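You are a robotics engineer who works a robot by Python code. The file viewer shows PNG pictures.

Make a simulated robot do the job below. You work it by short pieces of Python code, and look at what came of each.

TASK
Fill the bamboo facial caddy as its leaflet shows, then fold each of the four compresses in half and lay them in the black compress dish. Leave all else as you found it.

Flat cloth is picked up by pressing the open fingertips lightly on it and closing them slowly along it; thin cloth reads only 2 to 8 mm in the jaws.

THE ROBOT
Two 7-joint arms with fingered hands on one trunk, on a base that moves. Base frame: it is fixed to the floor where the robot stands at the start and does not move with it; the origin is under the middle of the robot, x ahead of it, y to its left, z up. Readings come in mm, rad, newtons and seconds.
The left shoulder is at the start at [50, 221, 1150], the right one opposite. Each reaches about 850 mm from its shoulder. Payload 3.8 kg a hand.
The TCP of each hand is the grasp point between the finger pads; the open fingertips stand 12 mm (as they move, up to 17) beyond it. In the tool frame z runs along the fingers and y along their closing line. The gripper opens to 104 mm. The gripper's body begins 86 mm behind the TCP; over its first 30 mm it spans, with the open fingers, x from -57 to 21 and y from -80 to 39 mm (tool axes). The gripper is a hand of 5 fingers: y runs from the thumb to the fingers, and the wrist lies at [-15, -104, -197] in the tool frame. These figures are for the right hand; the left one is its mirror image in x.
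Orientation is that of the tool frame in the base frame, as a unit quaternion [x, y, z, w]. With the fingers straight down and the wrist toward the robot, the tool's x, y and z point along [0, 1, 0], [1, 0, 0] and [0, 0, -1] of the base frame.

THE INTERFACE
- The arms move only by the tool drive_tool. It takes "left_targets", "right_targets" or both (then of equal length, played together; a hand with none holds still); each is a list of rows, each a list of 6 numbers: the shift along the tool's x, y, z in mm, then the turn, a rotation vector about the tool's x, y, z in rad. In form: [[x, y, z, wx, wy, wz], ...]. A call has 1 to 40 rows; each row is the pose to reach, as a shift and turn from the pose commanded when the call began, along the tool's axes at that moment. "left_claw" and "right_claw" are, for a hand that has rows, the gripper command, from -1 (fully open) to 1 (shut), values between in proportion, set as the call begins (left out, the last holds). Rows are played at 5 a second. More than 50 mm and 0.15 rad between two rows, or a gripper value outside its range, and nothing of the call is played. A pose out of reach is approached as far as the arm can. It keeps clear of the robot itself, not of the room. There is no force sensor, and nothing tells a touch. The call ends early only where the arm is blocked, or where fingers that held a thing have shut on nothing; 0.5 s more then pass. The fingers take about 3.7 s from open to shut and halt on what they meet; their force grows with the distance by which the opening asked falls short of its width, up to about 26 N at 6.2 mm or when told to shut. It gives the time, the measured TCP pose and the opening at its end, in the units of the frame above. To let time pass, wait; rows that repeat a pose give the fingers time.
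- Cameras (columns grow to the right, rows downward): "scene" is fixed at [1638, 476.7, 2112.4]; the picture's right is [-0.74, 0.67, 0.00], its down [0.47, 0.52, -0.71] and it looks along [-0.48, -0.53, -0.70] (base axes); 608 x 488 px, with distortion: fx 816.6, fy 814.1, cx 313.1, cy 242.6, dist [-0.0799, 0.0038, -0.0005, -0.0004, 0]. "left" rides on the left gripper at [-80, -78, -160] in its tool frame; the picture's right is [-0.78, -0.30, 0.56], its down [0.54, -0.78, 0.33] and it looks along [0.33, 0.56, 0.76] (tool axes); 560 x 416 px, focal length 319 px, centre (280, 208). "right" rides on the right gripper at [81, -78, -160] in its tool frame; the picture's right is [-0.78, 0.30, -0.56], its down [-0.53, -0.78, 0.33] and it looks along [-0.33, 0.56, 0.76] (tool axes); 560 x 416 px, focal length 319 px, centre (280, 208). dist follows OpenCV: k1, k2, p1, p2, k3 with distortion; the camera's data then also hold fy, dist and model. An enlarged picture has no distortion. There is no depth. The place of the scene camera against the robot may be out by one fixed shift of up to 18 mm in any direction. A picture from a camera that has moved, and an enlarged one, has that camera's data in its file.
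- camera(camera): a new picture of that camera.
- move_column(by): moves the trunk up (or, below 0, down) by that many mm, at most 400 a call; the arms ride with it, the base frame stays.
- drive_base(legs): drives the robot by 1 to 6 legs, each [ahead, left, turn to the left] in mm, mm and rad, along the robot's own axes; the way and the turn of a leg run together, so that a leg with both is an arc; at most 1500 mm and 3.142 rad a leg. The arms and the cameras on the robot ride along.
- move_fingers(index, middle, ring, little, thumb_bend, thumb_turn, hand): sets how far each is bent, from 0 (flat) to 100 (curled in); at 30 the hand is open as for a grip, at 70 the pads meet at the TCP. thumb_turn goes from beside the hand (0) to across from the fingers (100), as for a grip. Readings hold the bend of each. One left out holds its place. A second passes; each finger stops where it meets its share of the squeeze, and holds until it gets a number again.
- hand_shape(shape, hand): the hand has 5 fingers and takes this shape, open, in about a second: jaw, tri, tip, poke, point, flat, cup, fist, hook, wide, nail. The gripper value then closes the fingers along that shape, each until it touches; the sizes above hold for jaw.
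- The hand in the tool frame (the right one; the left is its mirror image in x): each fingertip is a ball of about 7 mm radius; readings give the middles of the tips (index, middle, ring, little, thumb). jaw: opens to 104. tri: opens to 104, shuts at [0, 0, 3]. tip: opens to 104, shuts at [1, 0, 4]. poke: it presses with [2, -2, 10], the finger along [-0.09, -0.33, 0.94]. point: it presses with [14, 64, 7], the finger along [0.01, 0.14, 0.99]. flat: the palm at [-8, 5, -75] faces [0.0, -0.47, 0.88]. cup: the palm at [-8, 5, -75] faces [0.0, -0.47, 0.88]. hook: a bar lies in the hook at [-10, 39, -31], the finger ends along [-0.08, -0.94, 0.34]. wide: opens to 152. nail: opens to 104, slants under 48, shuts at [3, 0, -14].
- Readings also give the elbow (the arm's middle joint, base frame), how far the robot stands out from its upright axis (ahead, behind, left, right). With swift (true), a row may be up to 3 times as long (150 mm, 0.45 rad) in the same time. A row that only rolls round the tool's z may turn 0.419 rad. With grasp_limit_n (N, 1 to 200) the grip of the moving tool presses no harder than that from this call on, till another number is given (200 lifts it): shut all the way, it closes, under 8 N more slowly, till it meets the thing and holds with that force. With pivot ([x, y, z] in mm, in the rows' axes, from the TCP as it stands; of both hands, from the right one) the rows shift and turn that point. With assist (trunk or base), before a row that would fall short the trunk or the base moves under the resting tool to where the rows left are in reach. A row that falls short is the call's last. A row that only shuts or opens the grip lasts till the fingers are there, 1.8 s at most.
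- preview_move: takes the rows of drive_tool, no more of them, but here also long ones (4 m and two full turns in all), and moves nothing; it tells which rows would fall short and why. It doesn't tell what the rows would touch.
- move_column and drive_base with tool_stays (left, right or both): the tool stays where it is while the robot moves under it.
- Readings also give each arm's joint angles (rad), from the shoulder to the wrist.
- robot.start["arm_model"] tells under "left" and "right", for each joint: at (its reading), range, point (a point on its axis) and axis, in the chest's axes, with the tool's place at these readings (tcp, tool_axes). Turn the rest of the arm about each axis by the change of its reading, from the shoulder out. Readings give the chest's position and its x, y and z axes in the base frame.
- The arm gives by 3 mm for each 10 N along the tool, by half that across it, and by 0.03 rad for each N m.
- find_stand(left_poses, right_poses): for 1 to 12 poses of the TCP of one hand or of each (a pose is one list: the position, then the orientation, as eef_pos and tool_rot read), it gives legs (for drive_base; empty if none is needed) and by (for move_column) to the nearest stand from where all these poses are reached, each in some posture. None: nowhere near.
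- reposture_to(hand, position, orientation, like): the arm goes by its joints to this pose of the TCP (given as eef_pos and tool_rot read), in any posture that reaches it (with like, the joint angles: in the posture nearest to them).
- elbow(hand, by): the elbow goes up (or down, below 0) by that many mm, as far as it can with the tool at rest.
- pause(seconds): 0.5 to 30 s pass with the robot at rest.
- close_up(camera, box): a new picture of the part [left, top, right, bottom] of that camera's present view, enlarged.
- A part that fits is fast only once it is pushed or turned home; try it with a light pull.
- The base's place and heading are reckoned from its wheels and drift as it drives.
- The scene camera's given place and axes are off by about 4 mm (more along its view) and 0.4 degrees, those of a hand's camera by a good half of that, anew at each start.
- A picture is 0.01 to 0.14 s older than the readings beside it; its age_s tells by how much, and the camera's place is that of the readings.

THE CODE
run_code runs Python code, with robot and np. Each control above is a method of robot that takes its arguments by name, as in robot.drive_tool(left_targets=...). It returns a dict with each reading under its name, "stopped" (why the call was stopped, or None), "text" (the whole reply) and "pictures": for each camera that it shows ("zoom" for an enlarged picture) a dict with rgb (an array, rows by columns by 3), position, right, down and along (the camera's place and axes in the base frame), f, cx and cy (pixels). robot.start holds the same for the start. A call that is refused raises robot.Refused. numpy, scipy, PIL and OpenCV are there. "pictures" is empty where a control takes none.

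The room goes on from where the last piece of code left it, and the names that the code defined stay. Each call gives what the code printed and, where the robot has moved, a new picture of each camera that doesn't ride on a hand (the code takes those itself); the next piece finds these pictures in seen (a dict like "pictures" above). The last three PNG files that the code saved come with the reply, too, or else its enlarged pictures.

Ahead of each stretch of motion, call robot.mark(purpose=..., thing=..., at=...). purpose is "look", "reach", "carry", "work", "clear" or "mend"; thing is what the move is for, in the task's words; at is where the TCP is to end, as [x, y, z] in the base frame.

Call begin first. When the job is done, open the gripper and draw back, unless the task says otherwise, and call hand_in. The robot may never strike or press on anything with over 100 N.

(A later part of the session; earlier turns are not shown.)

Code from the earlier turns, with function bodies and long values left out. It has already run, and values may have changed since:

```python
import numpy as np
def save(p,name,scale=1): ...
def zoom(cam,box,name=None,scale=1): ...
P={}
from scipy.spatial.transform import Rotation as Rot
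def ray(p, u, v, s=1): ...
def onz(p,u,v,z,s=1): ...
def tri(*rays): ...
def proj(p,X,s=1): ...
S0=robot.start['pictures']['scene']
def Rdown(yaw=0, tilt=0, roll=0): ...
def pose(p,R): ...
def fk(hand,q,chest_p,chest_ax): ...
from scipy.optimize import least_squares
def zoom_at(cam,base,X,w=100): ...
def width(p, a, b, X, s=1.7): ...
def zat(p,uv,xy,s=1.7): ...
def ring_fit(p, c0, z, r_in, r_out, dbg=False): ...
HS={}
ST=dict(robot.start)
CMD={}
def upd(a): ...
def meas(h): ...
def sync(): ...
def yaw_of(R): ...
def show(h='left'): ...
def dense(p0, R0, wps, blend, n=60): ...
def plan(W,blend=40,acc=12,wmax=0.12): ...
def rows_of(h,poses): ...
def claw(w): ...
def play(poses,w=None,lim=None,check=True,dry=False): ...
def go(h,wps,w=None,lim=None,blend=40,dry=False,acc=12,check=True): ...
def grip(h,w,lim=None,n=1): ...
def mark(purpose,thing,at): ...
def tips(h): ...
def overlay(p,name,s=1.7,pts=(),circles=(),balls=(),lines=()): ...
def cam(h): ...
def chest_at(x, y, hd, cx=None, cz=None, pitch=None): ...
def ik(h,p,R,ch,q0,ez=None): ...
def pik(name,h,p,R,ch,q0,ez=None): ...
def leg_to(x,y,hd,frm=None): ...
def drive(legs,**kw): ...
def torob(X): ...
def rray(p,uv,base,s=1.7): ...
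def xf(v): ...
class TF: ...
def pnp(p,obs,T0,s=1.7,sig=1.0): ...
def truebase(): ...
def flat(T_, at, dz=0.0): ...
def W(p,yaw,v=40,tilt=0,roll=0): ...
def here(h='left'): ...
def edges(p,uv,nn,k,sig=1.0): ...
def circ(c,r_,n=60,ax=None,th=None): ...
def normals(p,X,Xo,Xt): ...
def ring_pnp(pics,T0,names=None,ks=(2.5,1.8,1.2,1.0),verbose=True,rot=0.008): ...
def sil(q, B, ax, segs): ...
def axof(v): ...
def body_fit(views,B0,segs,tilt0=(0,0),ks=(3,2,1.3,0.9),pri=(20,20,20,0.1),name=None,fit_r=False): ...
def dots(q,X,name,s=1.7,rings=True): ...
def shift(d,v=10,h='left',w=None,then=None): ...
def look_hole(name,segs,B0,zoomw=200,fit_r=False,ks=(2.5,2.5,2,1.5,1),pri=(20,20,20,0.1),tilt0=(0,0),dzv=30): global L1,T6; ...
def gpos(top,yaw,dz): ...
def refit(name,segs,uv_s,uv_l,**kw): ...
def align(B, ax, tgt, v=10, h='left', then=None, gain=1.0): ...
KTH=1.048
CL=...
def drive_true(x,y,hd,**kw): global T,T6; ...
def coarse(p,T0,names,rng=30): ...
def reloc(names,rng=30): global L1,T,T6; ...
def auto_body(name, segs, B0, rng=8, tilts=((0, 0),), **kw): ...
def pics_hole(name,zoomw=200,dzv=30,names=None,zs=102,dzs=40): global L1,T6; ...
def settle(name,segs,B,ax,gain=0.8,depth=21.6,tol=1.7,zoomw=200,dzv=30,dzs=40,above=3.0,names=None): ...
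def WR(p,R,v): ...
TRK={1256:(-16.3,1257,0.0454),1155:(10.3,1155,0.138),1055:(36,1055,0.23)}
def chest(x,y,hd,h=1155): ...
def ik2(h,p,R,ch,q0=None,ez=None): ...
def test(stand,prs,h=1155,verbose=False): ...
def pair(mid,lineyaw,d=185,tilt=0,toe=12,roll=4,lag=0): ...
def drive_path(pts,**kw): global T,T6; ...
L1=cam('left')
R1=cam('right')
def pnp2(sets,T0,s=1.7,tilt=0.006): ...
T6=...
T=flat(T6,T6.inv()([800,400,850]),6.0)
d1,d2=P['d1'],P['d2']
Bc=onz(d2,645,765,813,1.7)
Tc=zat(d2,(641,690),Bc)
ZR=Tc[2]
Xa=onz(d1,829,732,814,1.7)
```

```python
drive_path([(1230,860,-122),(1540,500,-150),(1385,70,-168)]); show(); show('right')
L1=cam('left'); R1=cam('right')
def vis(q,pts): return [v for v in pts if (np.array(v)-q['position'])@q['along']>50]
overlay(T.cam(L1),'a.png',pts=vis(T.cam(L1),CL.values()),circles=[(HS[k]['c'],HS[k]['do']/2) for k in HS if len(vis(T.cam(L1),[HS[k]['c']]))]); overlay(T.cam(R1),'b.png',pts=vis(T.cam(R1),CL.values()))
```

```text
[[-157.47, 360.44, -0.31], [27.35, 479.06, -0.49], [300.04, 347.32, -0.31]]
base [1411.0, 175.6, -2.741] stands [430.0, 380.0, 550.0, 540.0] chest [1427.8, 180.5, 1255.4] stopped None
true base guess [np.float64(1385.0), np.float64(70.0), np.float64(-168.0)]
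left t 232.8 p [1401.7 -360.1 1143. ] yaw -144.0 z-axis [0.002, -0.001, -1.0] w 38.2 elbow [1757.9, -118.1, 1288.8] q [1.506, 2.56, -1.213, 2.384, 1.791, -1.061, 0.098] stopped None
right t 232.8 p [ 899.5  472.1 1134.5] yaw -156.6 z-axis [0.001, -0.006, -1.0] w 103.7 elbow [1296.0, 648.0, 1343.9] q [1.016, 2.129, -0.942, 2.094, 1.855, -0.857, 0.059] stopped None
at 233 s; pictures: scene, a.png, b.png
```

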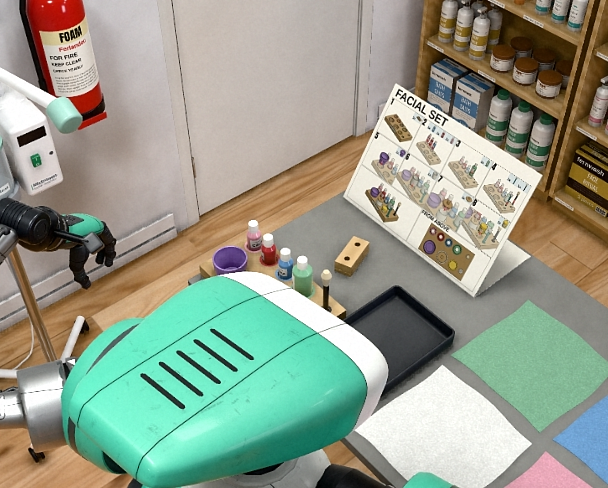

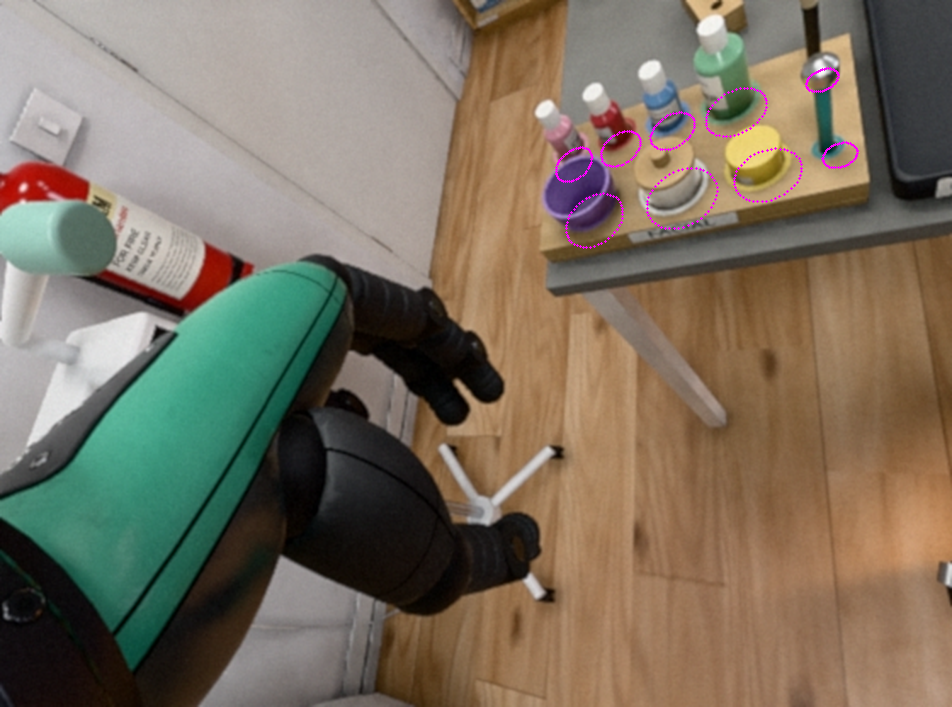

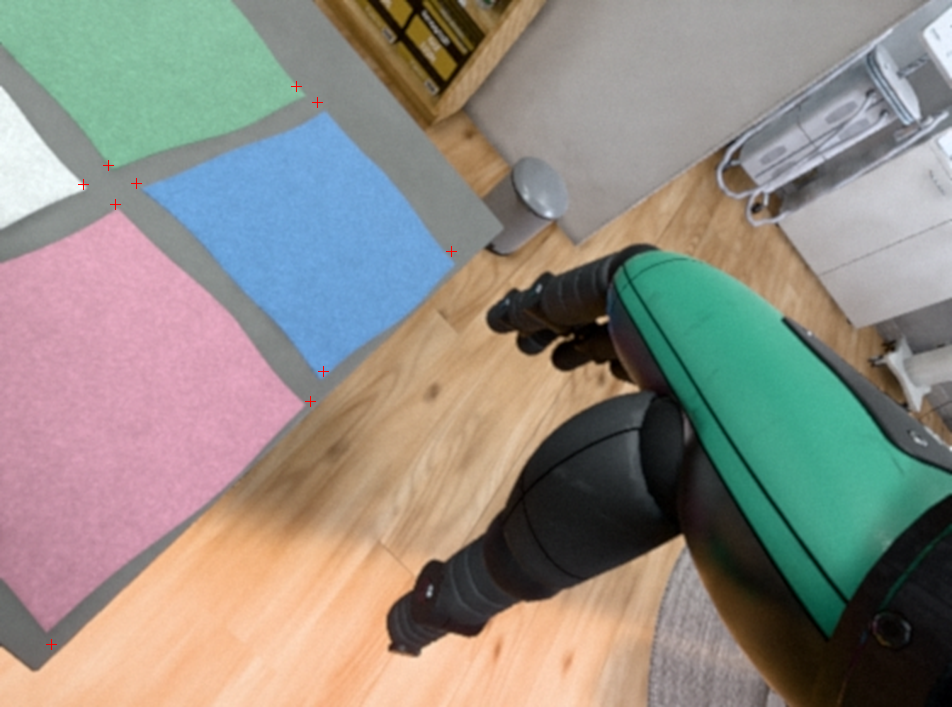

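```python
T6=pnp2([(R1,[(CL['g3'],(111,170)),(CL['w3'],(89,189)),(CL['b'],(141,187)),(CL['p'],(116,210)),(CL['g4'],(305,97)),(CL['b2'],(323,111)),(CL['b4'],(452,258)),(CL['b3'],(320,378)),(CL['p4'],(305,406)),(CL['p3'],(49,633))]),
 (L1,[([878,-556,911],(545,111)),([880,-501,911],(593,94)),([882,-446,911],(650,72)),([887.5,-386,935],(711,26)),(HS['teal']['c'],(829,147)),([970,-369,868.5],(752,148)),([1015.7,-290.5,843],(869,183)),([857,-285.6,843],(850,35)),([1004.7,-588.4,843],(540,247))])],T)
T=flat(T6,T6.inv()([920,40,850]),6.0); print(truebase())
def WP(pr,v): return {h:WR(pr[h][0],pr[h][1],v) for h in pr}
def both(seq): return {h:[s[h] for s in seq] for h in('left','right')}
wc=np.mean([CL[k] for k in('w1','w2','w3','w4')],0); print(wc)
ch=chest_at(*[float(x) for x in truebase()],*TRK[1256])
pr=pair([wc[0],wc[1],826],176.4)
for h in pr:
    q,e,m,pts=ik2(h,*pr[h],ch); print(h,e,m,q.round(2).tolist(),pts[3],pts[5])
print(here('left'),here('right'))
```

```text
pnp res px [2.0, -0.6, 0.1, -1.1, -0.0, -0.1, 2.1, -1.7, -2.5, -1.3, -1.3, -0.1, -2.2, 1.0, -1.3, -1.6, -0.7, -1.1, -2.7, 1.2, 1.1, 0.2, 1.6, -0.7, 0.0, 0.1, 0.4, 1.4, 0.3, -1.1, 1.6, -1.0, 1.4, -2.7, -1.3, -0.7, 2.6, 2.4] d [ 8.2  4.4 11.6] [1.4, 0.7, -0.22]
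[np.float64(1393.7), np.float64(85.3), np.float64(-166.6)]
[921.3  36.  814. ]
left 0.0011198427631605996 0.9168770881256716 [1.13, 0.6, -1.63, 1.6, 0.71, -0.72, 0.84] [1234.  -324.5 1133.2] [1008.3 -112.  1021.7]
right 0.0022779923047804543 0.5496145381003965 [0.94, 0.93, -1.53, 1.96, 0.32, -1.06, 1.5] [1117.8  468.4 1131.8] [1026.3  171.9 1021.7]
(array([1295.6, -441.4, 1149. ]), array([[ 0.4, -0.9,  0. ],
       [-0.9, -0.4, -0. ],
       [ 0. , -0. , -1. ]])) (array([ 938.5,  462.6, 1140.5]), array([[ 0.2, -1. ,  0. ],
       [-1. , -0.2, -0. ],
       [ 0. ,  0. , -1. ]]))
at 233 s; pictures: none, as the robot has not moved
```

```python
def both_go(seq,w=None,lim=None,blend=40,acc=12,dry=False,check=True): return play(plan(both(seq),blend,acc),w,lim,dry=dry,check=check)
LY=176.3
mid=np.array([wc[0],wc[1],0.])
seq=[WP(pair(mid+[15,0,985],LY,d=230),42),WP(pair(mid+[0,0,868],LY),25)]
both_go(seq,dry=True,blend=50)
upd(robot.hand_shape(shape='tri',hand='right'))
both_go(seq,w=45,blend=50); show(); show('right'); print(ST['left_fingertips'],ST['right_fingertips'])
L1=cam('left'); R1=cam('right')
for q,n in((T.cam(L1),'a.png'),(T.cam(R1),'b.png')): overlay(q,n,pts=vis(q,CL.values()))
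```

```text
21 rows left hand would fall short: row 4, 5, 6, 7, 8, 9, 10, 11 (row 4: joint 4 at its end (1 is at the shoulder); short by 9.0 mm and 0.017 rad; another posture of the arm reaches the last pose; with assist the robot looks for a place from which the rows are in reach)
left fingertips at the last pose, as now bent (base frame): [[937.0, -31.0, 858.0], [935.0, -47.0, 857.0], [966.0, -72.0, 915.0], [966.0, -83.0, 921.0], [990.0, -45.0, 859.0]]
right fingertips at the last pose, as now bent (base frame): [[891.0, 118.0, 860.0], [884.0, 133.0, 858.0], [879.0, 150.0, 861.0], [876.0, 166.0, 878.0], [1000.0, 159.0, 860.0]]
NOT PLAYED left hand would fall short: row 4, 5, 6, 7, 8, 9, 10, 11 (row 4: joint 4 at its end (1 is at the shoulder); short by 9.0 mm and 0.017 rad; another posture of the arm reaches the last pose; with assist the robot looks for a place from which the rows are in reach)
left fingertips at the last pose, as now bent (base frame): [[937.0, -31.0, 858.0], [935.0, -47.0, 857.0], [966.0, -72.0, 915.0], [966.0, -83.0, 921.0], [990.0, -45.0, 859.0]]
right fingertips at the last pose, as now bent (base frame): [[891.0, 115.0, 860.0], [885.0, 132.0, 858.0], [942.0, 171.0, 913.0], [940.0, 183.0, 916.0], [1000.0, 159.0, 860.0]]
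Traceback (most recent call last):
  File "code91", line 7, in <module>
    both_go(seq,w=45,blend=50); show(); show('right'); print(ST['left_fingertips'],ST['right_fingertips'])
    ~~~~~~~^^^^^^^^^^^^^^^^^^^
  File "code91", line 1, in both_go
    def both_go(seq,w=None,lim=None,blend=40,acc=12,dry=False,check=True): return play(plan(both(seq),blend,acc),w,lim,dry=dry,check=check)
                                                                                  ~~~~^^^^^^^^^^^^^^^^^^^^^^^^^^^^^^^^^^^^^^^^^^^^^^^^^^^^^
  File "code12", line 56, in play
    if 'would fall short: row' in pv['text']: print('NOT PLAYED',pv['text']); raise RuntimeError('short')
                                                                              ^^^^^^^^^^^^^^^^^^^^^^^^^^^
RuntimeError: short
at 234 s; pictures: scene
```

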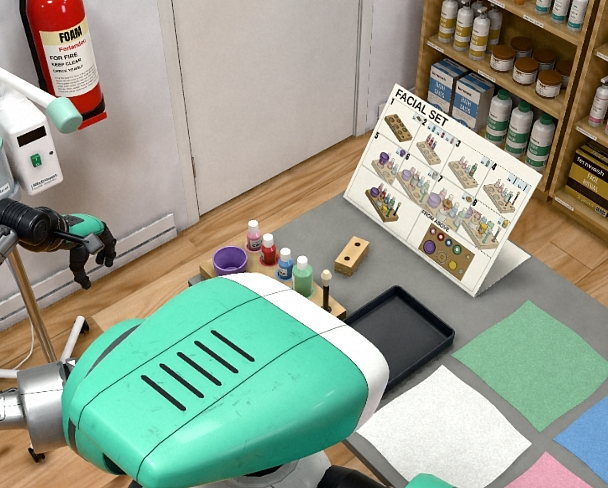

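```python
seq=[{'left':W([1060,-370,1100],190,45),'right':W([915,350,1100],190,45)},WP(pair(mid+[10,0,985],LY,d=240),42),WP(pair(mid+[0,0,868],LY),25)]
both_go(seq,w=45,blend=[90,45]); show(); show('right'); print(ST['left_fingertips'],ST['right_fingertips'])
L1=cam('left'); R1=cam('right')
for q,n in((T.cam(L1),'a.png'),(T.cam(R1),'b.png')): overlay(q,n,pts=vis(q,CL.values()),balls=[(T(t),7) for t in tips('left' if n=='a.png' else 'right')])
P['sz']=zoom_at('scene',S0,[915,30,840],250); overlay(P['sz'],'c.png',balls=[(T(t),7) for h in('left','right') for t in tips(h)[[0,1,4]]])
```

```text
left t 238.4 p [963.1 -41.9 862. ] yaw 173.7 z-axis [0.009, 0.07, -0.997] w 42.9 elbow [1335.1, -258.1, 1121.1] q [1.056, 0.623, -1.438, 1.676, 0.74, -0.855, 0.728] stopped None
right t 238.4 p [944.1 141.8 862. ] yaw -161.9 z-axis [0.019, -0.063, -0.998] w 44.8 elbow [1115.9, 518.9, 1084.9] q [0.574, 0.892, -1.025, 2.054, 0.323, -1.211, 1.215] stopped None
[[-8.5, 30.1, 4.3], [8.6, 30.2, 4.4], [25.4, -7.6, -55.2], [36.2, -8.3, -61.6], [0.6, -29.8, 3.3]] [[9.3, 29.8, 4.4], [-8.9, 29.6, 3.8], [-25.5, -6.6, -55.0], [-36.8, -8.2, -62.3], [-0.1, -29.8, 3.0]]
at 238 s; pictures: scene, a.png, b.png, c.png
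```

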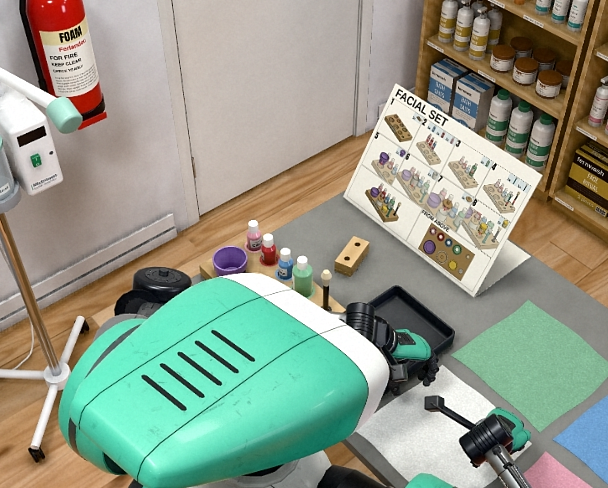

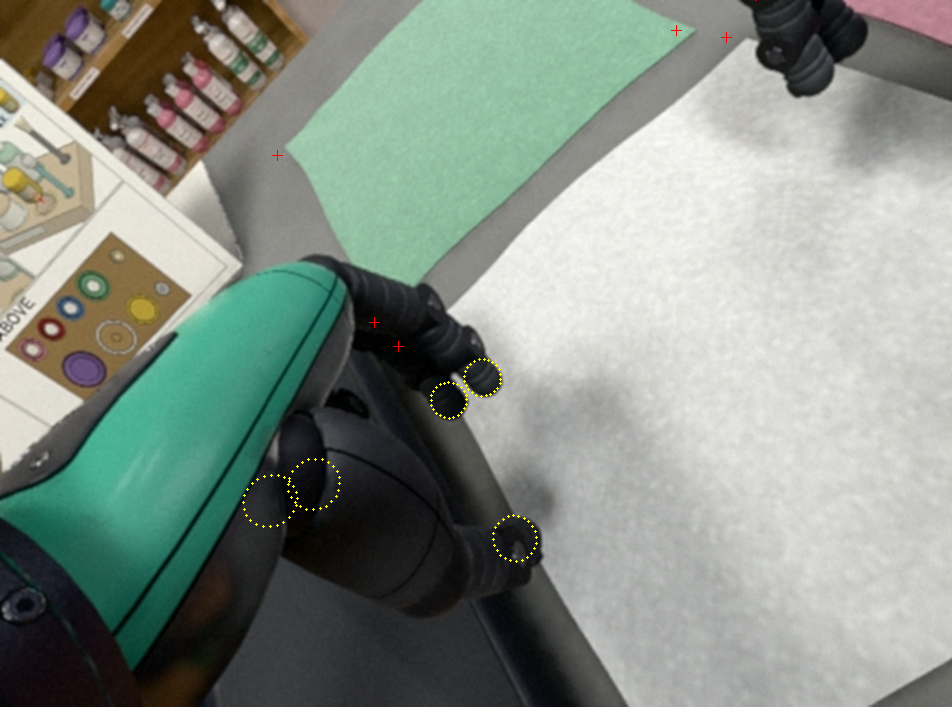

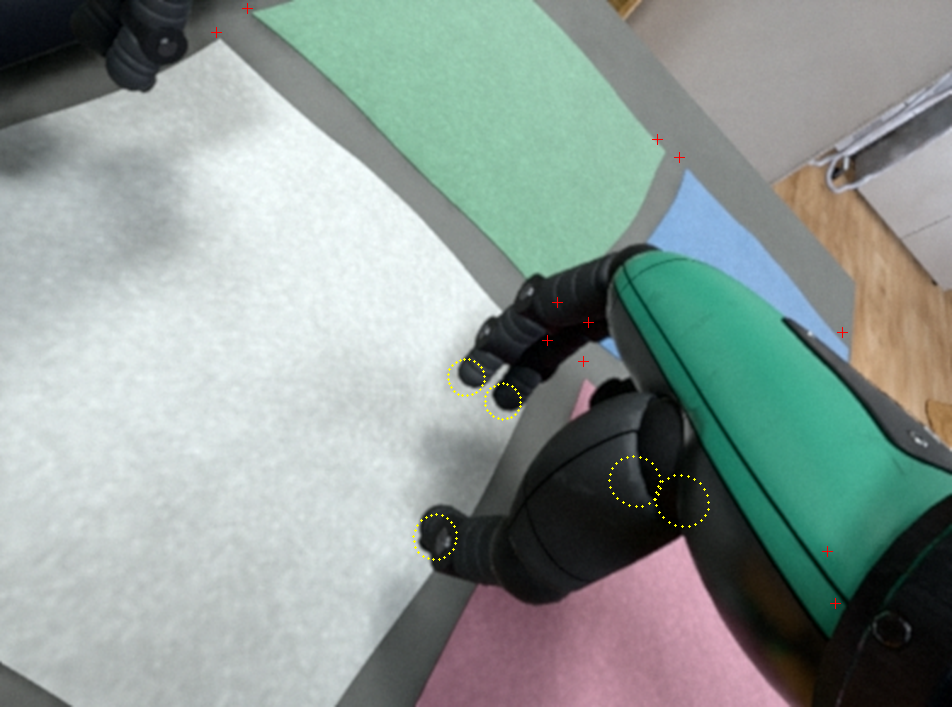

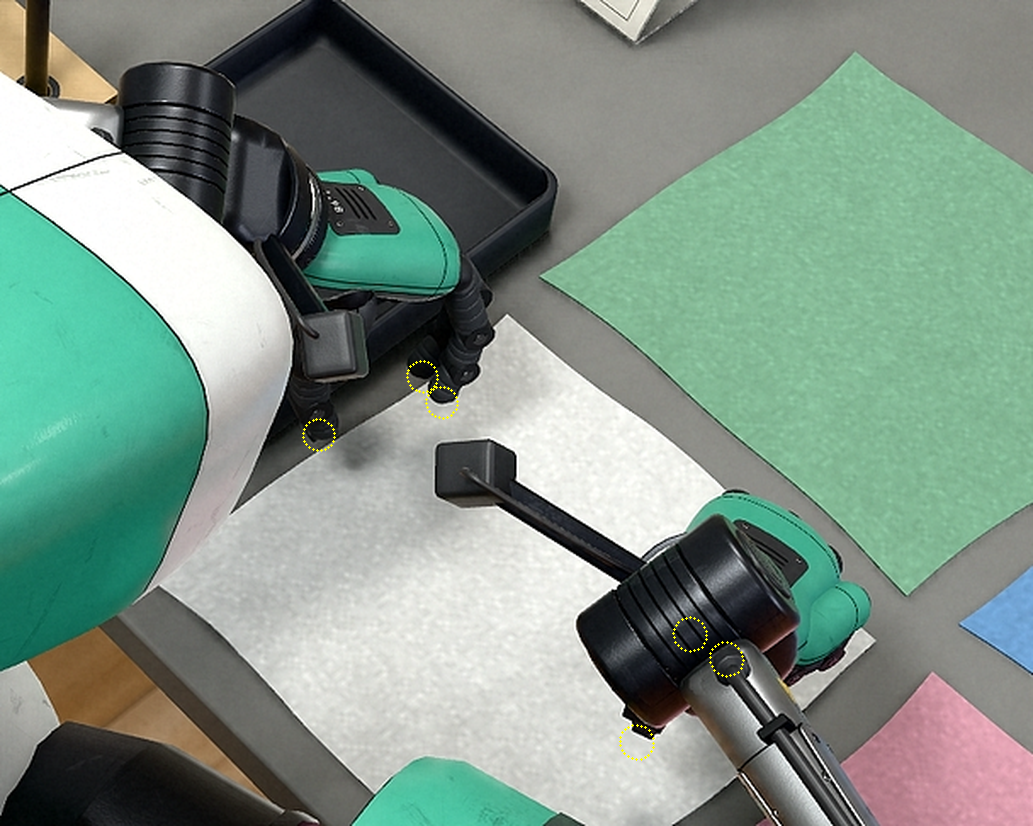

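```python
L1=cam('left');R1=cam('right')
obsL=[(CL['g1'],(285,149)),(CL['g3'],(696,30)),(CL['w3'],(745,39))]
obsR=[(CL['w1'],(220,39)),(CL['g2'],(251,13)),(CL['g4'],(666,151)),(CL['b2'],(687,169)),(CL['p'],(585,378))]
pts=[CL[k] for k in CL]
overlay(T.cam(L1),'L.png',pts=pts); overlay(T.cam(R1),'R.png',pts=pts)
for p,n in((L1,'L'),(R1,'R')):
    print(n,{k:proj(T.cam(p),CL[k],1.7)[0].round().tolist() for k in CL})
print(T.R,T.t,truebase())
```

```text
L {'g1': [277.0, 156.0], 'g2': [374.0, 323.0], 'g3': [677.0, 31.0], 'w1': [399.0, 346.0], 'w2': [687.0, 835.0], 'w3': [726.0, 38.0], 'b': [703.0, -6.0], 'p': [756.0, -5.0], 'w4': [1468.0, 331.0], 'p2': [1539.0, 241.0], 'g4': [474.0, -55.0], 'b2': [493.0, -82.0], 'p3': [3089.0, -731.0], 'p4': [1206.0, -423.0], 'b3': [1099.0, -387.0], 'b4': [724.0, -330.0]}
R {'g1': [458.0, -73.0], 'g2': [247.0, 8.0], 'g3': [558.0, 303.0], 'w1': [217.0, 32.0], 'w2': [-512.0, 323.0], 'w3': [547.0, 341.0], 'b': [589.0, 322.0], 'p': [583.0, 362.0], 'w4': [258.0, 838.0], 'p2': [337.0, 858.0], 'g4': [657.0, 140.0], 'b2': [680.0, 158.0], 'p3': [797.0, 1192.0], 'p4': [835.0, 604.0], 'b3': [827.0, 552.0], 'b4': [843.0, 332.0]}
[[ 1.   0.2  0. ]
 [-0.2  1.  -0. ]
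 [-0.   0.   1. ]] [-26.8 146.4   6. ] [np.float64(1393.7), np.float64(85.4), np.float64(-166.6)]
at 238 s; pictures: L.png, R.png
```

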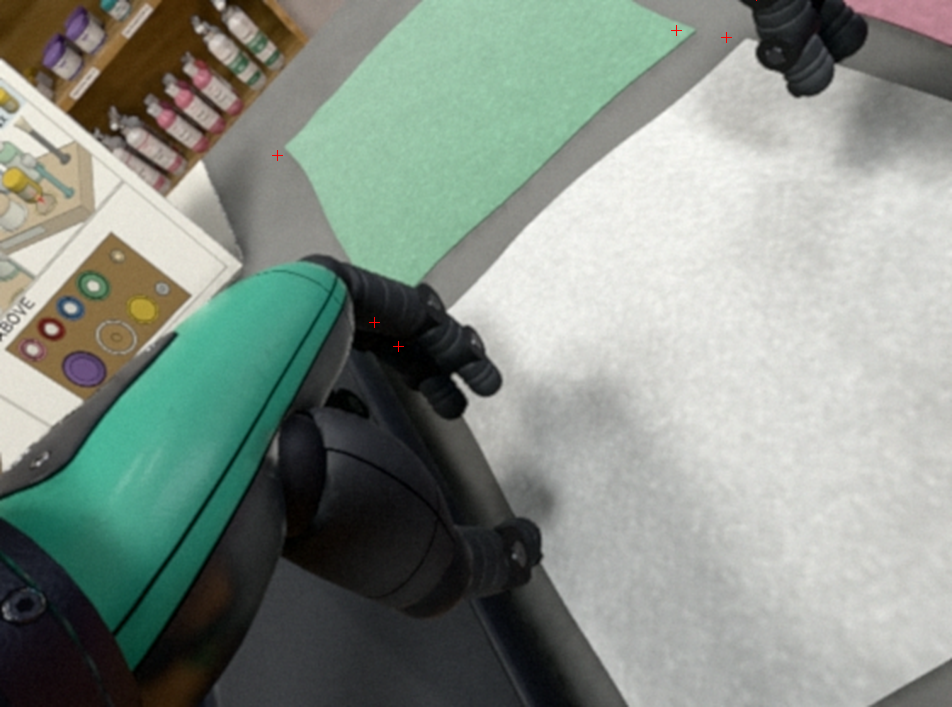

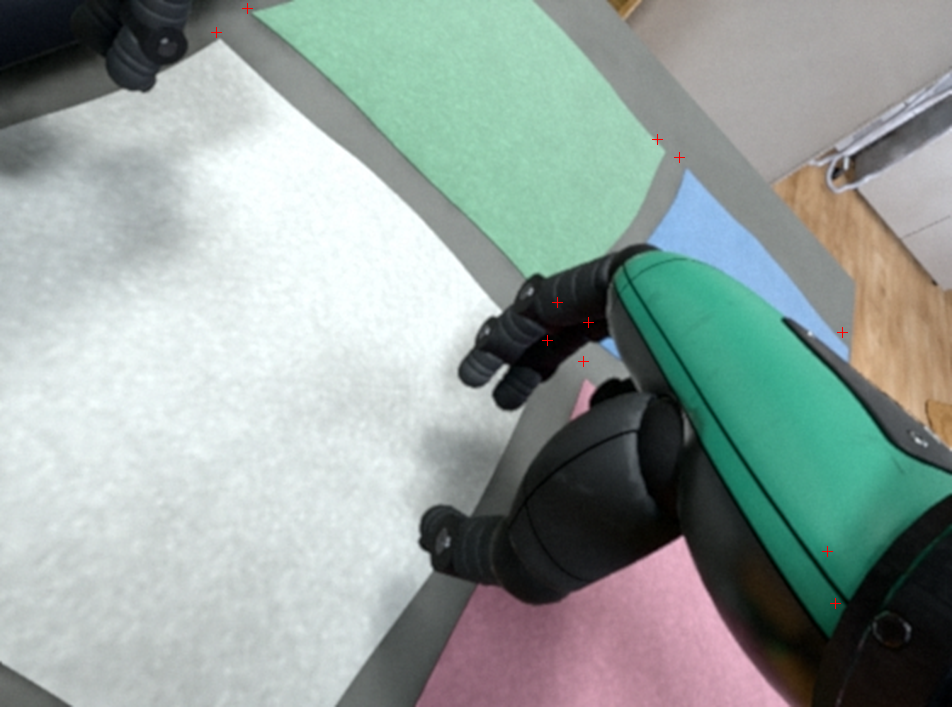

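```python
np.set_printoptions(precision=1,suppress=True)
Tl=pnp2([(L1,obsL)],T); Tr=pnp2([(R1,obsR)],T); Tb=pnp2([(L1,obsL),(R1,obsR)],T)
for n,Tx in(('T',T),('l',Tl),('r',Tr),('b',Tb)):
    print(n,Tx.yaw(),[Tx(meas(h)[0]) for h in('left','right')])
# direct: corners in robot frame using z=808
for p,obs in((L1,obsL),(R1,obsR)):
    for X,uv in obs:
        print(np.array(X), onz(T.cam(p),*uv,814,1.7)-np.array(X))
# triangulate fingertips across cameras
S1=cam('scene')
z=zoom_at('scene',S1,[920,36,830],220); overlay(z,'Z.png',s=1.7,pts=[CL[k] for k in CL],balls=[(Tb(t),7) for h in('left','right') for t in tips(h)[[0,1,4]]])
```

```text
pnp res px [0.1, -0.0, -0.7, 0.2, 0.6, -0.1] d [-6.3  2.5 -0.5] [1.45, 0.02, -0.04]
pnp res px [-0.4, -0.6, 0.1, 0.7, -0.5, 0.1, 0.4, 0.3, 0.3, -0.4] d [-7.9 -0.  -1.2] [1.29, 0.09, -0.18]
pnp res px [-0.2, -1.3, -1.0, -0.8, 0.2, -1.1, -0.8, -0.3, -0.2, 1.1, -1.0, 0.5, -0.2, 0.6, -1.2, -0.6] d [-6.8  1.7  0.4] [1.47, 0.05, -0.26]
T -9.554930623452947 [array([915.9, -54.8, 868. ]), array([927.7, 129.5, 868. ])]
l -8.105535552341586 [array([911. , -54.6, 867.4]), array([918.1, 129.9, 867.5])]
r -8.26893006905601 [array([911.4, -56.8, 866.3]), array([919. , 127.8, 866.6])]
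b -8.084602676316099 [array([912.1, -55.4, 867.9]), array([919.2, 129.1, 868.1])]
[532.9 -64.3 814. ] [2.6 9.  0. ]
[781.  154.1 814. ] [10.1  3.8  0. ]
[810.2 158.8 814. ] [9.5 2.4 0. ]
[796.5 -73.3 814. ] [2.1 3.6 0. ]
[768.2 -77.4 814. ] [0.9 3.  0. ]
[546.9 167.9 814. ] [ 2.8 11.8  0. ]
[540.7 194.3 814. ] [ 4.8 10.9  0. ]
[804.2 185.2 814. ] [8.9 5.  0. ]
at 238 s; pictures: Z.png
```

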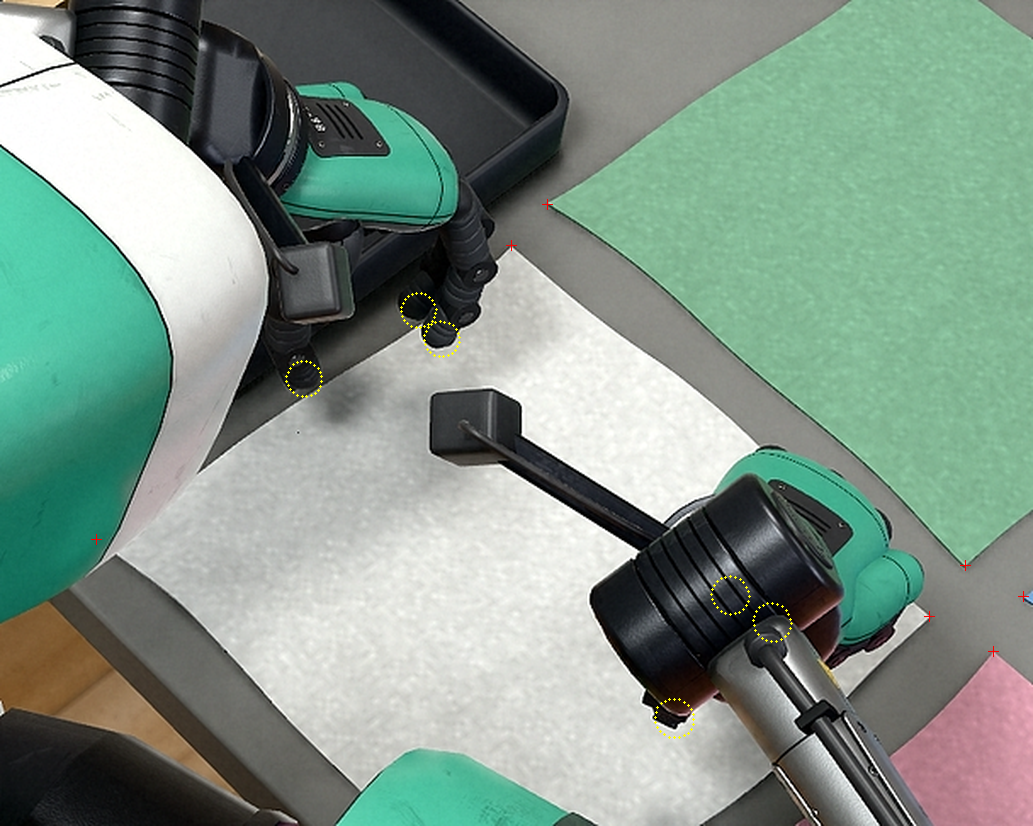

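```python
T6=Tb; T=flat(Tb,(meas('left')[0]+meas('right')[0])/2,6.0); print(truebase())
mid=np.array([921.3,36,824.]); LY=176.3
mark('reach','white compress',T.inv()(pair(mid,LY)['right'][0]))
both_go([WP(pair(mid+[0,0,12],LY),25),WP(pair(mid,LY),6)],blend=8)
for h in('left','right'):
    print(h,T(meas(h)[0]),T(CMD[h][0]),ST[h+'_grip_width'],ST[h+'_fingertips'],ST[h+'_bend'])
L2=cam('left');R2=cam('right');save(L2,'L.png',1.7);save(R2,'R.png',1.7)
```

```text
[np.float64(1386.2), np.float64(97.0), np.float64(-165.1)]
left [915.2 -56.1 823.6] [915.3 -56.3 824. ] 42.9 [[-8.5, 30.1, 4.3], [8.6, 30.2, 4.4], [25.4, -7.6, -55.2], [36.2, -8.3, -61.6], [0.6, -29.8, 3.3]] [52.0, 52.0, 95.0, 96.0, 54.0, 100.0]
right [927.4 128.7 823.8] [927.3 128.3 824. ] 44.8 [[9.3, 29.8, 4.4], [-8.9, 29.6, 3.8], [-25.5, -6.6, -55.0], [-36.8, -8.2, -62.3], [-0.1, -29.8, 3.0]] [53.0, 53.0, 95.0, 96.0, 52.0, 100.0]
at 240 s; pictures: scene, L.png, R.png
```

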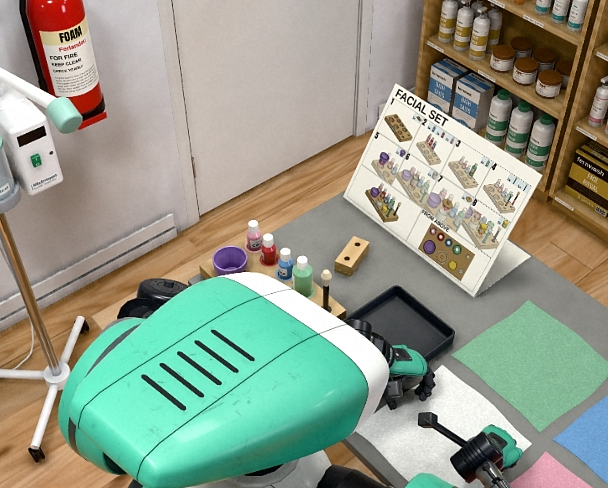

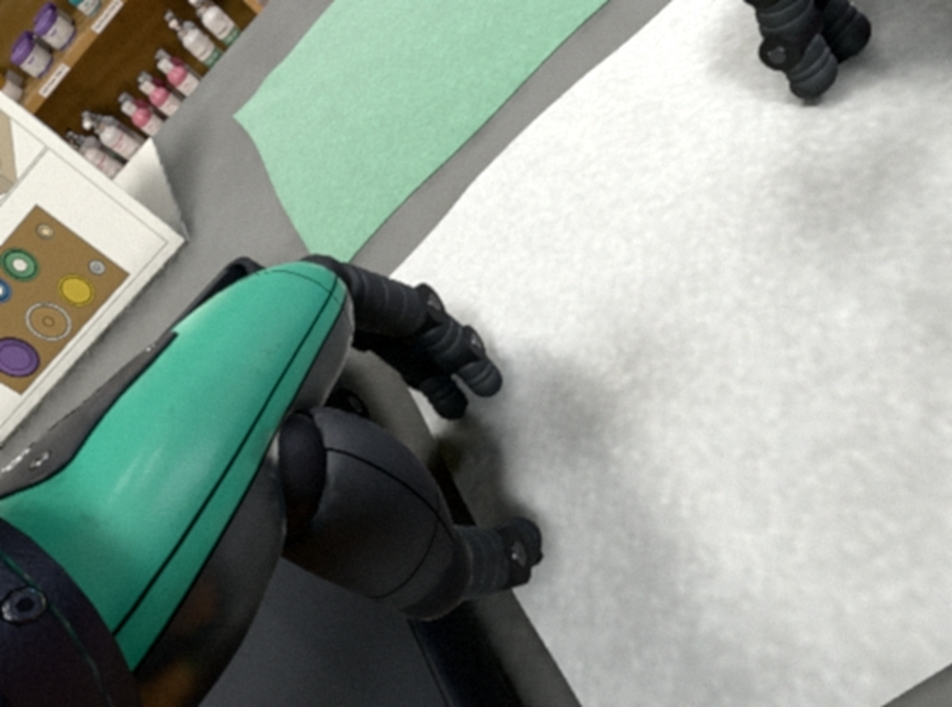

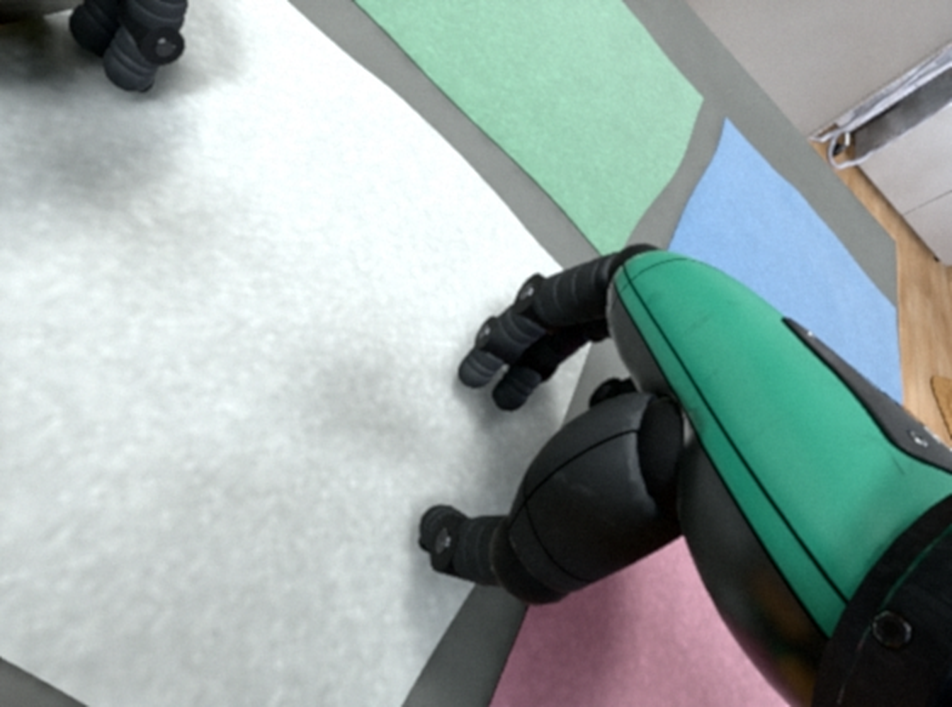

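```python
def rep():
    for h in('left','right'):
        print(h,'meas',T(meas(h)[0]),'cmd',T(CMD[h][0]),'w',ST[h+'_grip_width'],np.array(ST[h+'_fingertips'])[[0,1,4]].tolist(),'dR',np.degrees(Rot.from_matrix(CMD[h][1].T@meas(h)[1]).as_rotvec()))
mid[2]=821
both_go([WP(pair(mid,LY),4)],check=False); rep()
```

```text
left meas [915.  -55.5 822.1] cmd [915.3 -56.3 821. ] w 42.9 [[-8.5, 30.1, 4.3], [8.6, 30.2, 4.4], [0.6, -29.8, 3.3]] dR [0.1 0.1 0. ]
right meas [927.1 129.2 822.1] cmd [927.3 128.3 821. ] w 45.0 [[9.3, 29.8, 4.4], [-9.2, 29.6, 3.0], [-0.1, -29.8, 3.0]] dR [ 0.1 -0.1  0.2]
at 240 s; pictures: scene
```

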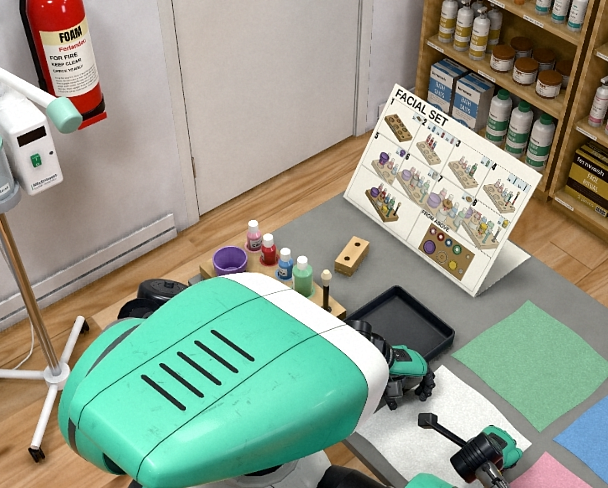

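```python
mark('reach','white compress',CMD['right'][0])
mid[2]=820.4
pr=pair(mid,LY); poses={h:[WR(*pr[h],5)[:2]]*12 for h in pr}
a=play(poses,w=0,lim=7,check=False); rep(); print(a['text'][:600])
L2=cam('left');R2=cam('right');save(L2,'L.png',1.7);save(R2,'R.png',1.7)
```

```text
STOPPED stopped in row 8 (left hand): the held thing left the tool; the commanded pose is now the measured one
left meas [914.9 -55.2 821.4] cmd [914.9 -55.2 821.4] w 0.0 [[-8.8, 1.8, 3.4], [7.8, 9.7, 3.4], [1.7, 0.6, 3.1]] dR [0. 0. 0.]
right meas [927.5 129.1 820.9] cmd [927.5 129.1 820.9] w 3.7 [[8.6, 1.5, 4.0], [-9.0, 22.8, 2.1], [-2.2, -1.3, 2.1]] dR [0. 0. 0.]
time_s: 245.3
left_eef_pos: [965.8, -41.3, 815.4]
left_tool_rot: [-0.658, 0.752, 0.022, 0.026]
left_grip_width: 0.0
left_shape: tri
left_bend: [69.0, 68.0, 97.0, 98.0, 32.0, 100.0]
left_fingertips: [[-8.8, 1.8, 3.4], [7.8, 9.7, 3.4], [25.0, -6.5, -57.5], [36.2, -7.7, -64.9], [1.7, 0.6, 3.1]]
left_joint angles: [0.986, 0.585, -1.461, 1.574, 0.693, -0.756, 0.695]
left_elbow: [1336.9, -246.1, 1103.0]
right_eef_pos: [952.4, 143.0, 814.9]
right_tool_rot: [0.799, -0.6, 0.028, 0.02]
right_grip_width: 3.7
right_shape: tri
right_bend: [71.0, 59.0, 100.0, 100.0, 70.0, 100.0]
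right_fingertips: [[8.6, 1.5
at 247 s; pictures: scene, L.png, R.png
```

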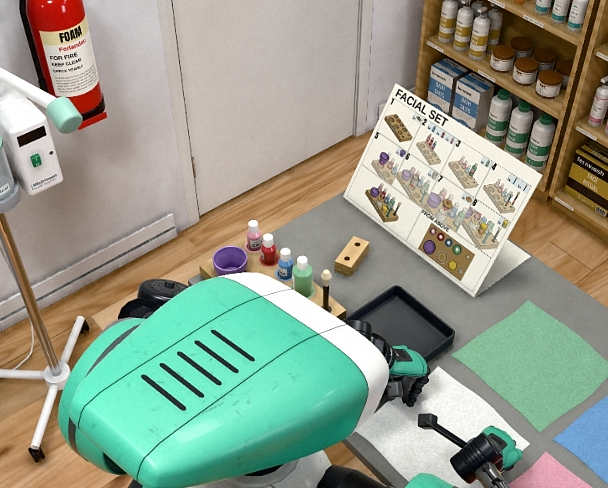

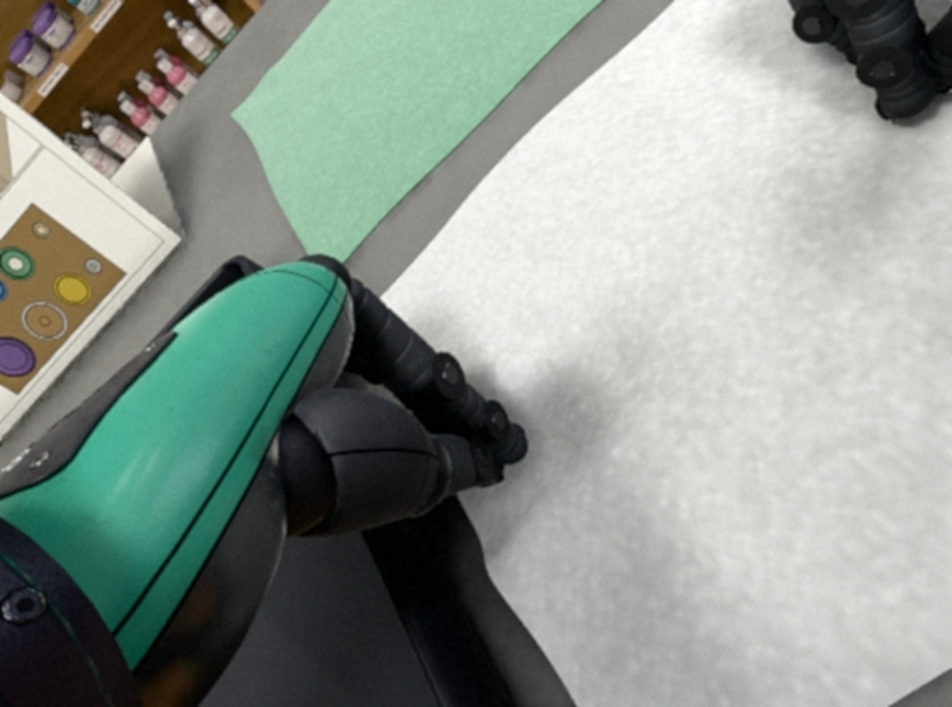

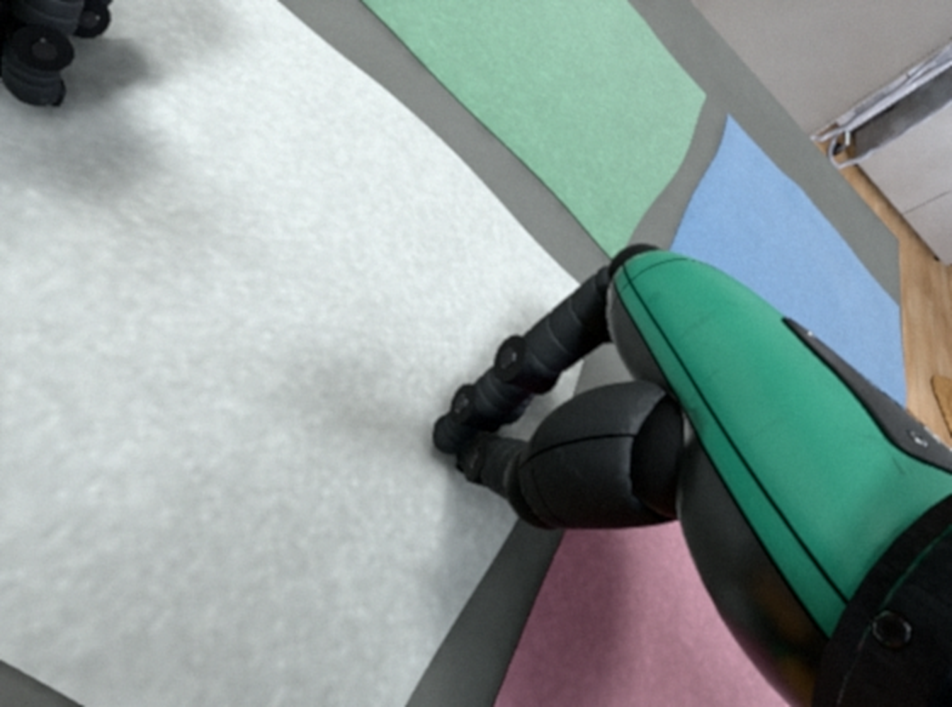

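```python
zl=zoom('left',[220,210,360,350]);save(zl,'L.png',1.3)
zr=zoom('right',[210,200,350,340]);save(zr,'R.png',1.3)
z=zoom_at('scene',S1,[915,-50,820],100); save(z,'Z.png',1.4)
for h in('left','right'): print(h,[T(t) for t in tips(h)[[0,1,4]]])
print(a['text'])
```

```text
left [array([915.6, -46.1, 818.6]), array([903.5, -59.9, 817.5]), array([913.9, -56.5, 818.2])]
right [array([927.3, 120.2, 817.5]), array([903.7, 134.7, 818.1]), array([928.5, 131.3, 818.7])]
time_s: 245.3
left_eef_pos: [965.8, -41.3, 815.4]
left_tool_rot: [-0.658, 0.752, 0.022, 0.026]
left_grip_width: 0.0
left_shape: tri
left_bend: [69.0, 68.0, 97.0, 98.0, 32.0, 100.0]
left_fingertips: [[-8.8, 1.8, 3.4], [7.8, 9.7, 3.4], [25.0, -6.5, -57.5], [36.2, -7.7, -64.9], [1.7, 0.6, 3.1]]
left_joint angles: [0.986, 0.585, -1.461, 1.574, 0.693, -0.756, 0.695]
left_elbow: [1336.9, -246.1, 1103.0]
right_eef_pos: [952.4, 143.0, 814.9]
right_tool_rot: [0.799, -0.6, 0.028, 0.02]
right_grip_width: 3.7
right_shape: tri
right_bend: [71.0, 59.0, 100.0, 100.0, 70.0, 100.0]
right_fingertips: [[8.6, 1.5, 4.0], [-9.0, 22.8, 2.1], [-24.4, -5.0, -66.7], [-36.9, -6.2, -71.3], [-2.2, -1.3, 2.1]]
right_joint angles: [0.52, 0.85, -1.08, 1.965, 0.213, -1.143, 1.292]
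right_elbow: [1125.1, 513.1, 1071.0]
left joints allow a turn about the tool's z of: [0.349, -2.443]
right joints allow a turn about the tool's z of: [1.92, -0.873]
trunk travel left (down, up): [-326.0, 130.0]
robot x, y, heading: [1411.0, 175.8, -2.741]
stands out: [550.0, 380.0, 430.0, 500.0]
chest position: [1427.9, 181.7, 1255.3]
chest axes: [[-0.9193, -0.3908, -0.0463], [0.3912, -0.9203, 0.0001], [-0.0427, -0.018, 0.9989]]
stopped in row 8 (left hand): the held thing left the tool; the commanded pose is now the measured one
at 251 s; pictures: L.png, R.png, Z.png
```

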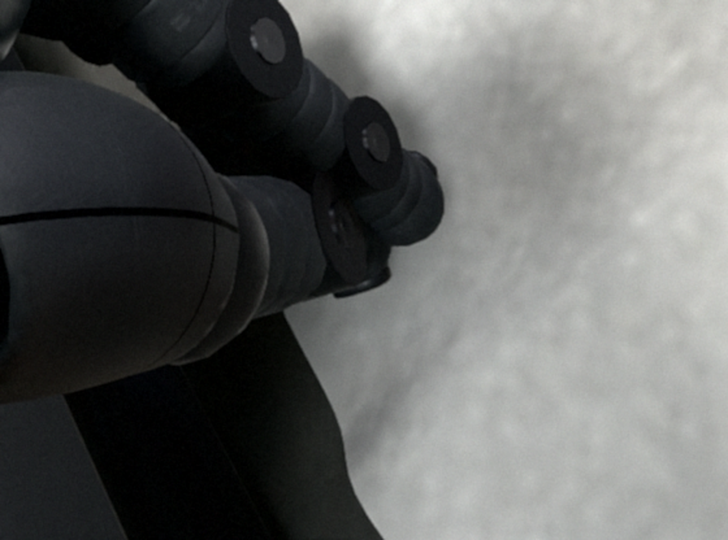

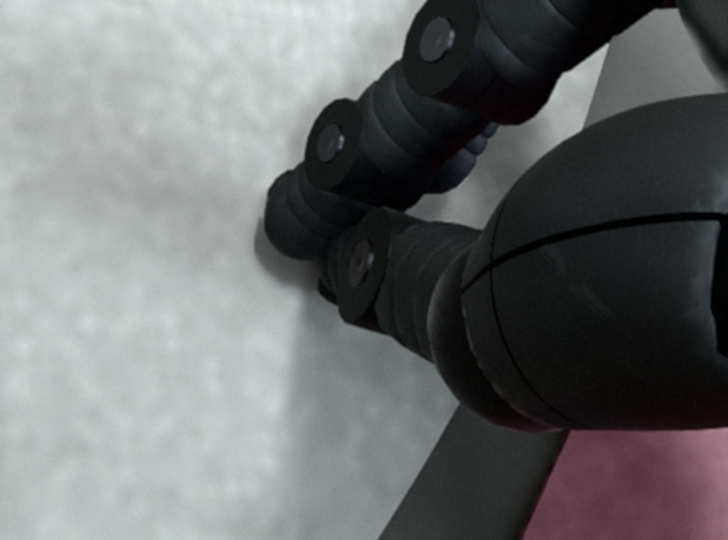

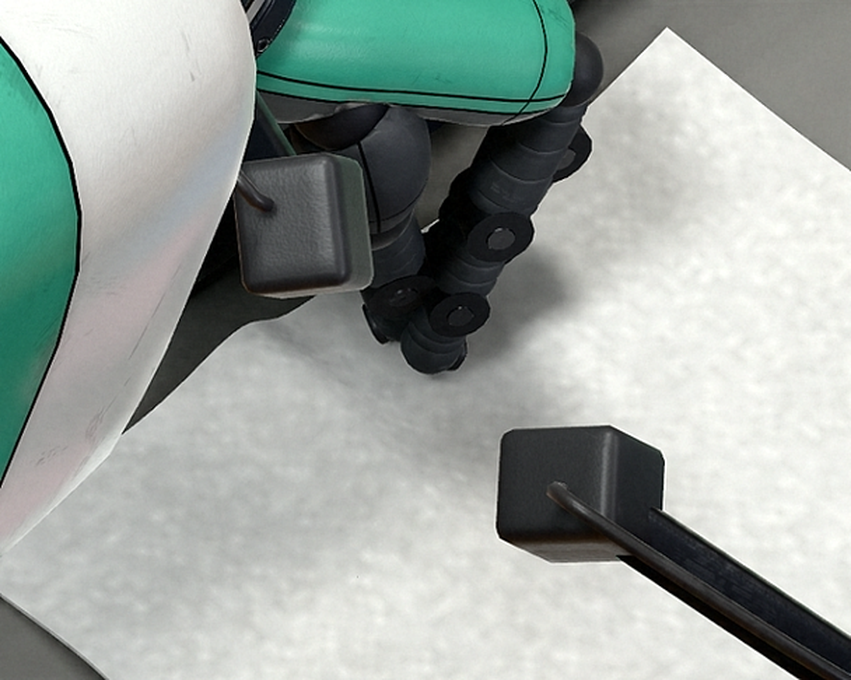

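```python
print(onz(z,667,28,814,1.4), CL['w1'])
zz=zoom_at('scene',S1,[920,36,830],220); overlay(zz,'Z.png',s=1.7,pts=[CL[k] for k in CL])
```

```text
[806.  -75.6 814. ] [796.5, -73.3, 814]
at 253 s; pictures: Z.png
```

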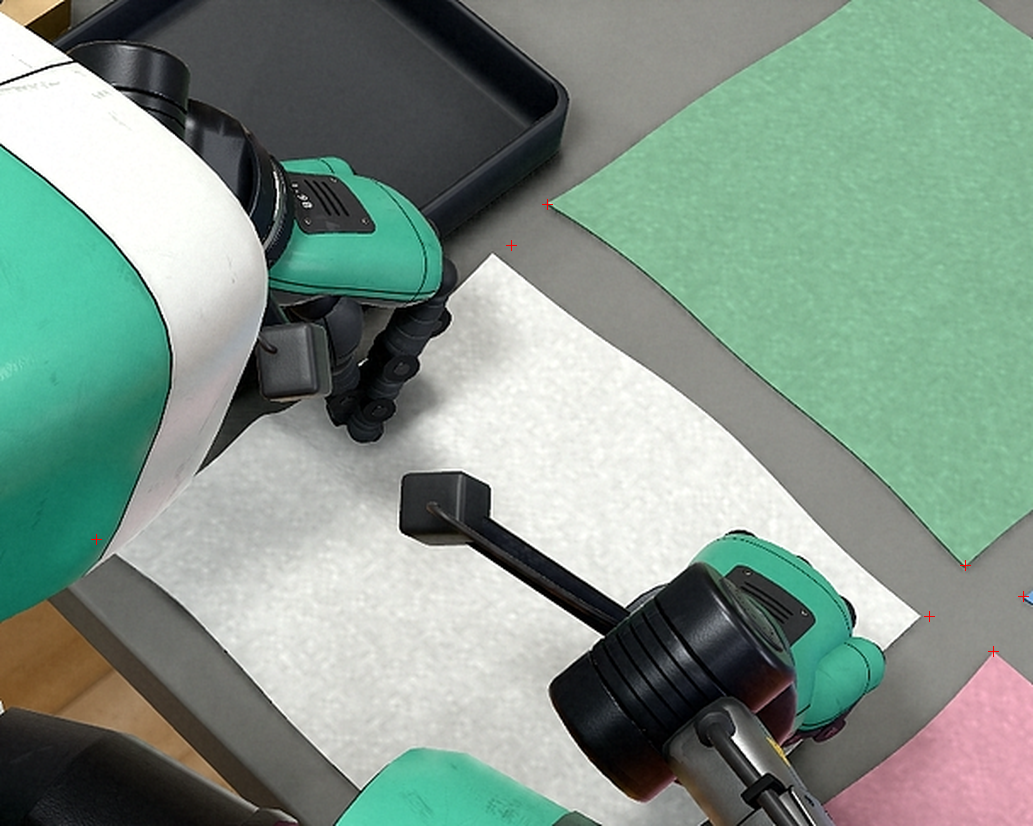

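```python
mark('mend','white compress',T.inv()([929,128,819]))
mid=np.array([925.8,35,830.]); LY=177.8
PK=dict(tilt=1.8,toe=14,roll=0.5)
pr=pair(mid,LY,**PK)
poses=plan(both([WP(pr,4)]),5,12)
for h in poses: poses[h]=poses[h]+[poses[h][-1]]*max(0,8-len(poses[h]))
play(poses,w=48,lim=200); rep()
mid[2]=818.5
both_go([WP(pair(mid,LY,**PK),4)],check=True); rep()
L2=cam('left');R2=cam('right');save(L2,'L.png',1.7);save(R2,'R.png',1.7)
```

```text
left meas [921.6 -56.9 830.1] cmd [922.2 -57.4 830. ] w 48.2 [[-9.1, 30.7, 4.9], [9.1, 30.8, 3.9], [0.2, -32.3, 3.2]] dR [ 0.  -0.1 -0.1]
right meas [928.7 127.3 829.5] cmd [929.4 127.4 830. ] w 48.2 [[8.7, 30.9, 4.1], [-9.7, 31.1, 4.2], [0.3, -32.5, 2.3]] dR [-0.   0.2 -0.1]
left meas [922. -57. 821.] cmd [922.2 -57.4 818.5] w 48.2 [[-9.1, 30.7, 4.9], [9.1, 30.8, 3.9], [0.0, -30.7, 3.0]] dR [ 0.  -0.1 -0. ]
right meas [929.9 127.1 821.7] cmd [929.4 127.4 818.5] w 48.3 [[8.7, 30.9, 4.1], [-9.7, 31.1, 4.2], [0.3, -32.5, 2.3]] dR [-0.   0.2 -0.1]
at 258 s; pictures: scene, L.png, R.png
```

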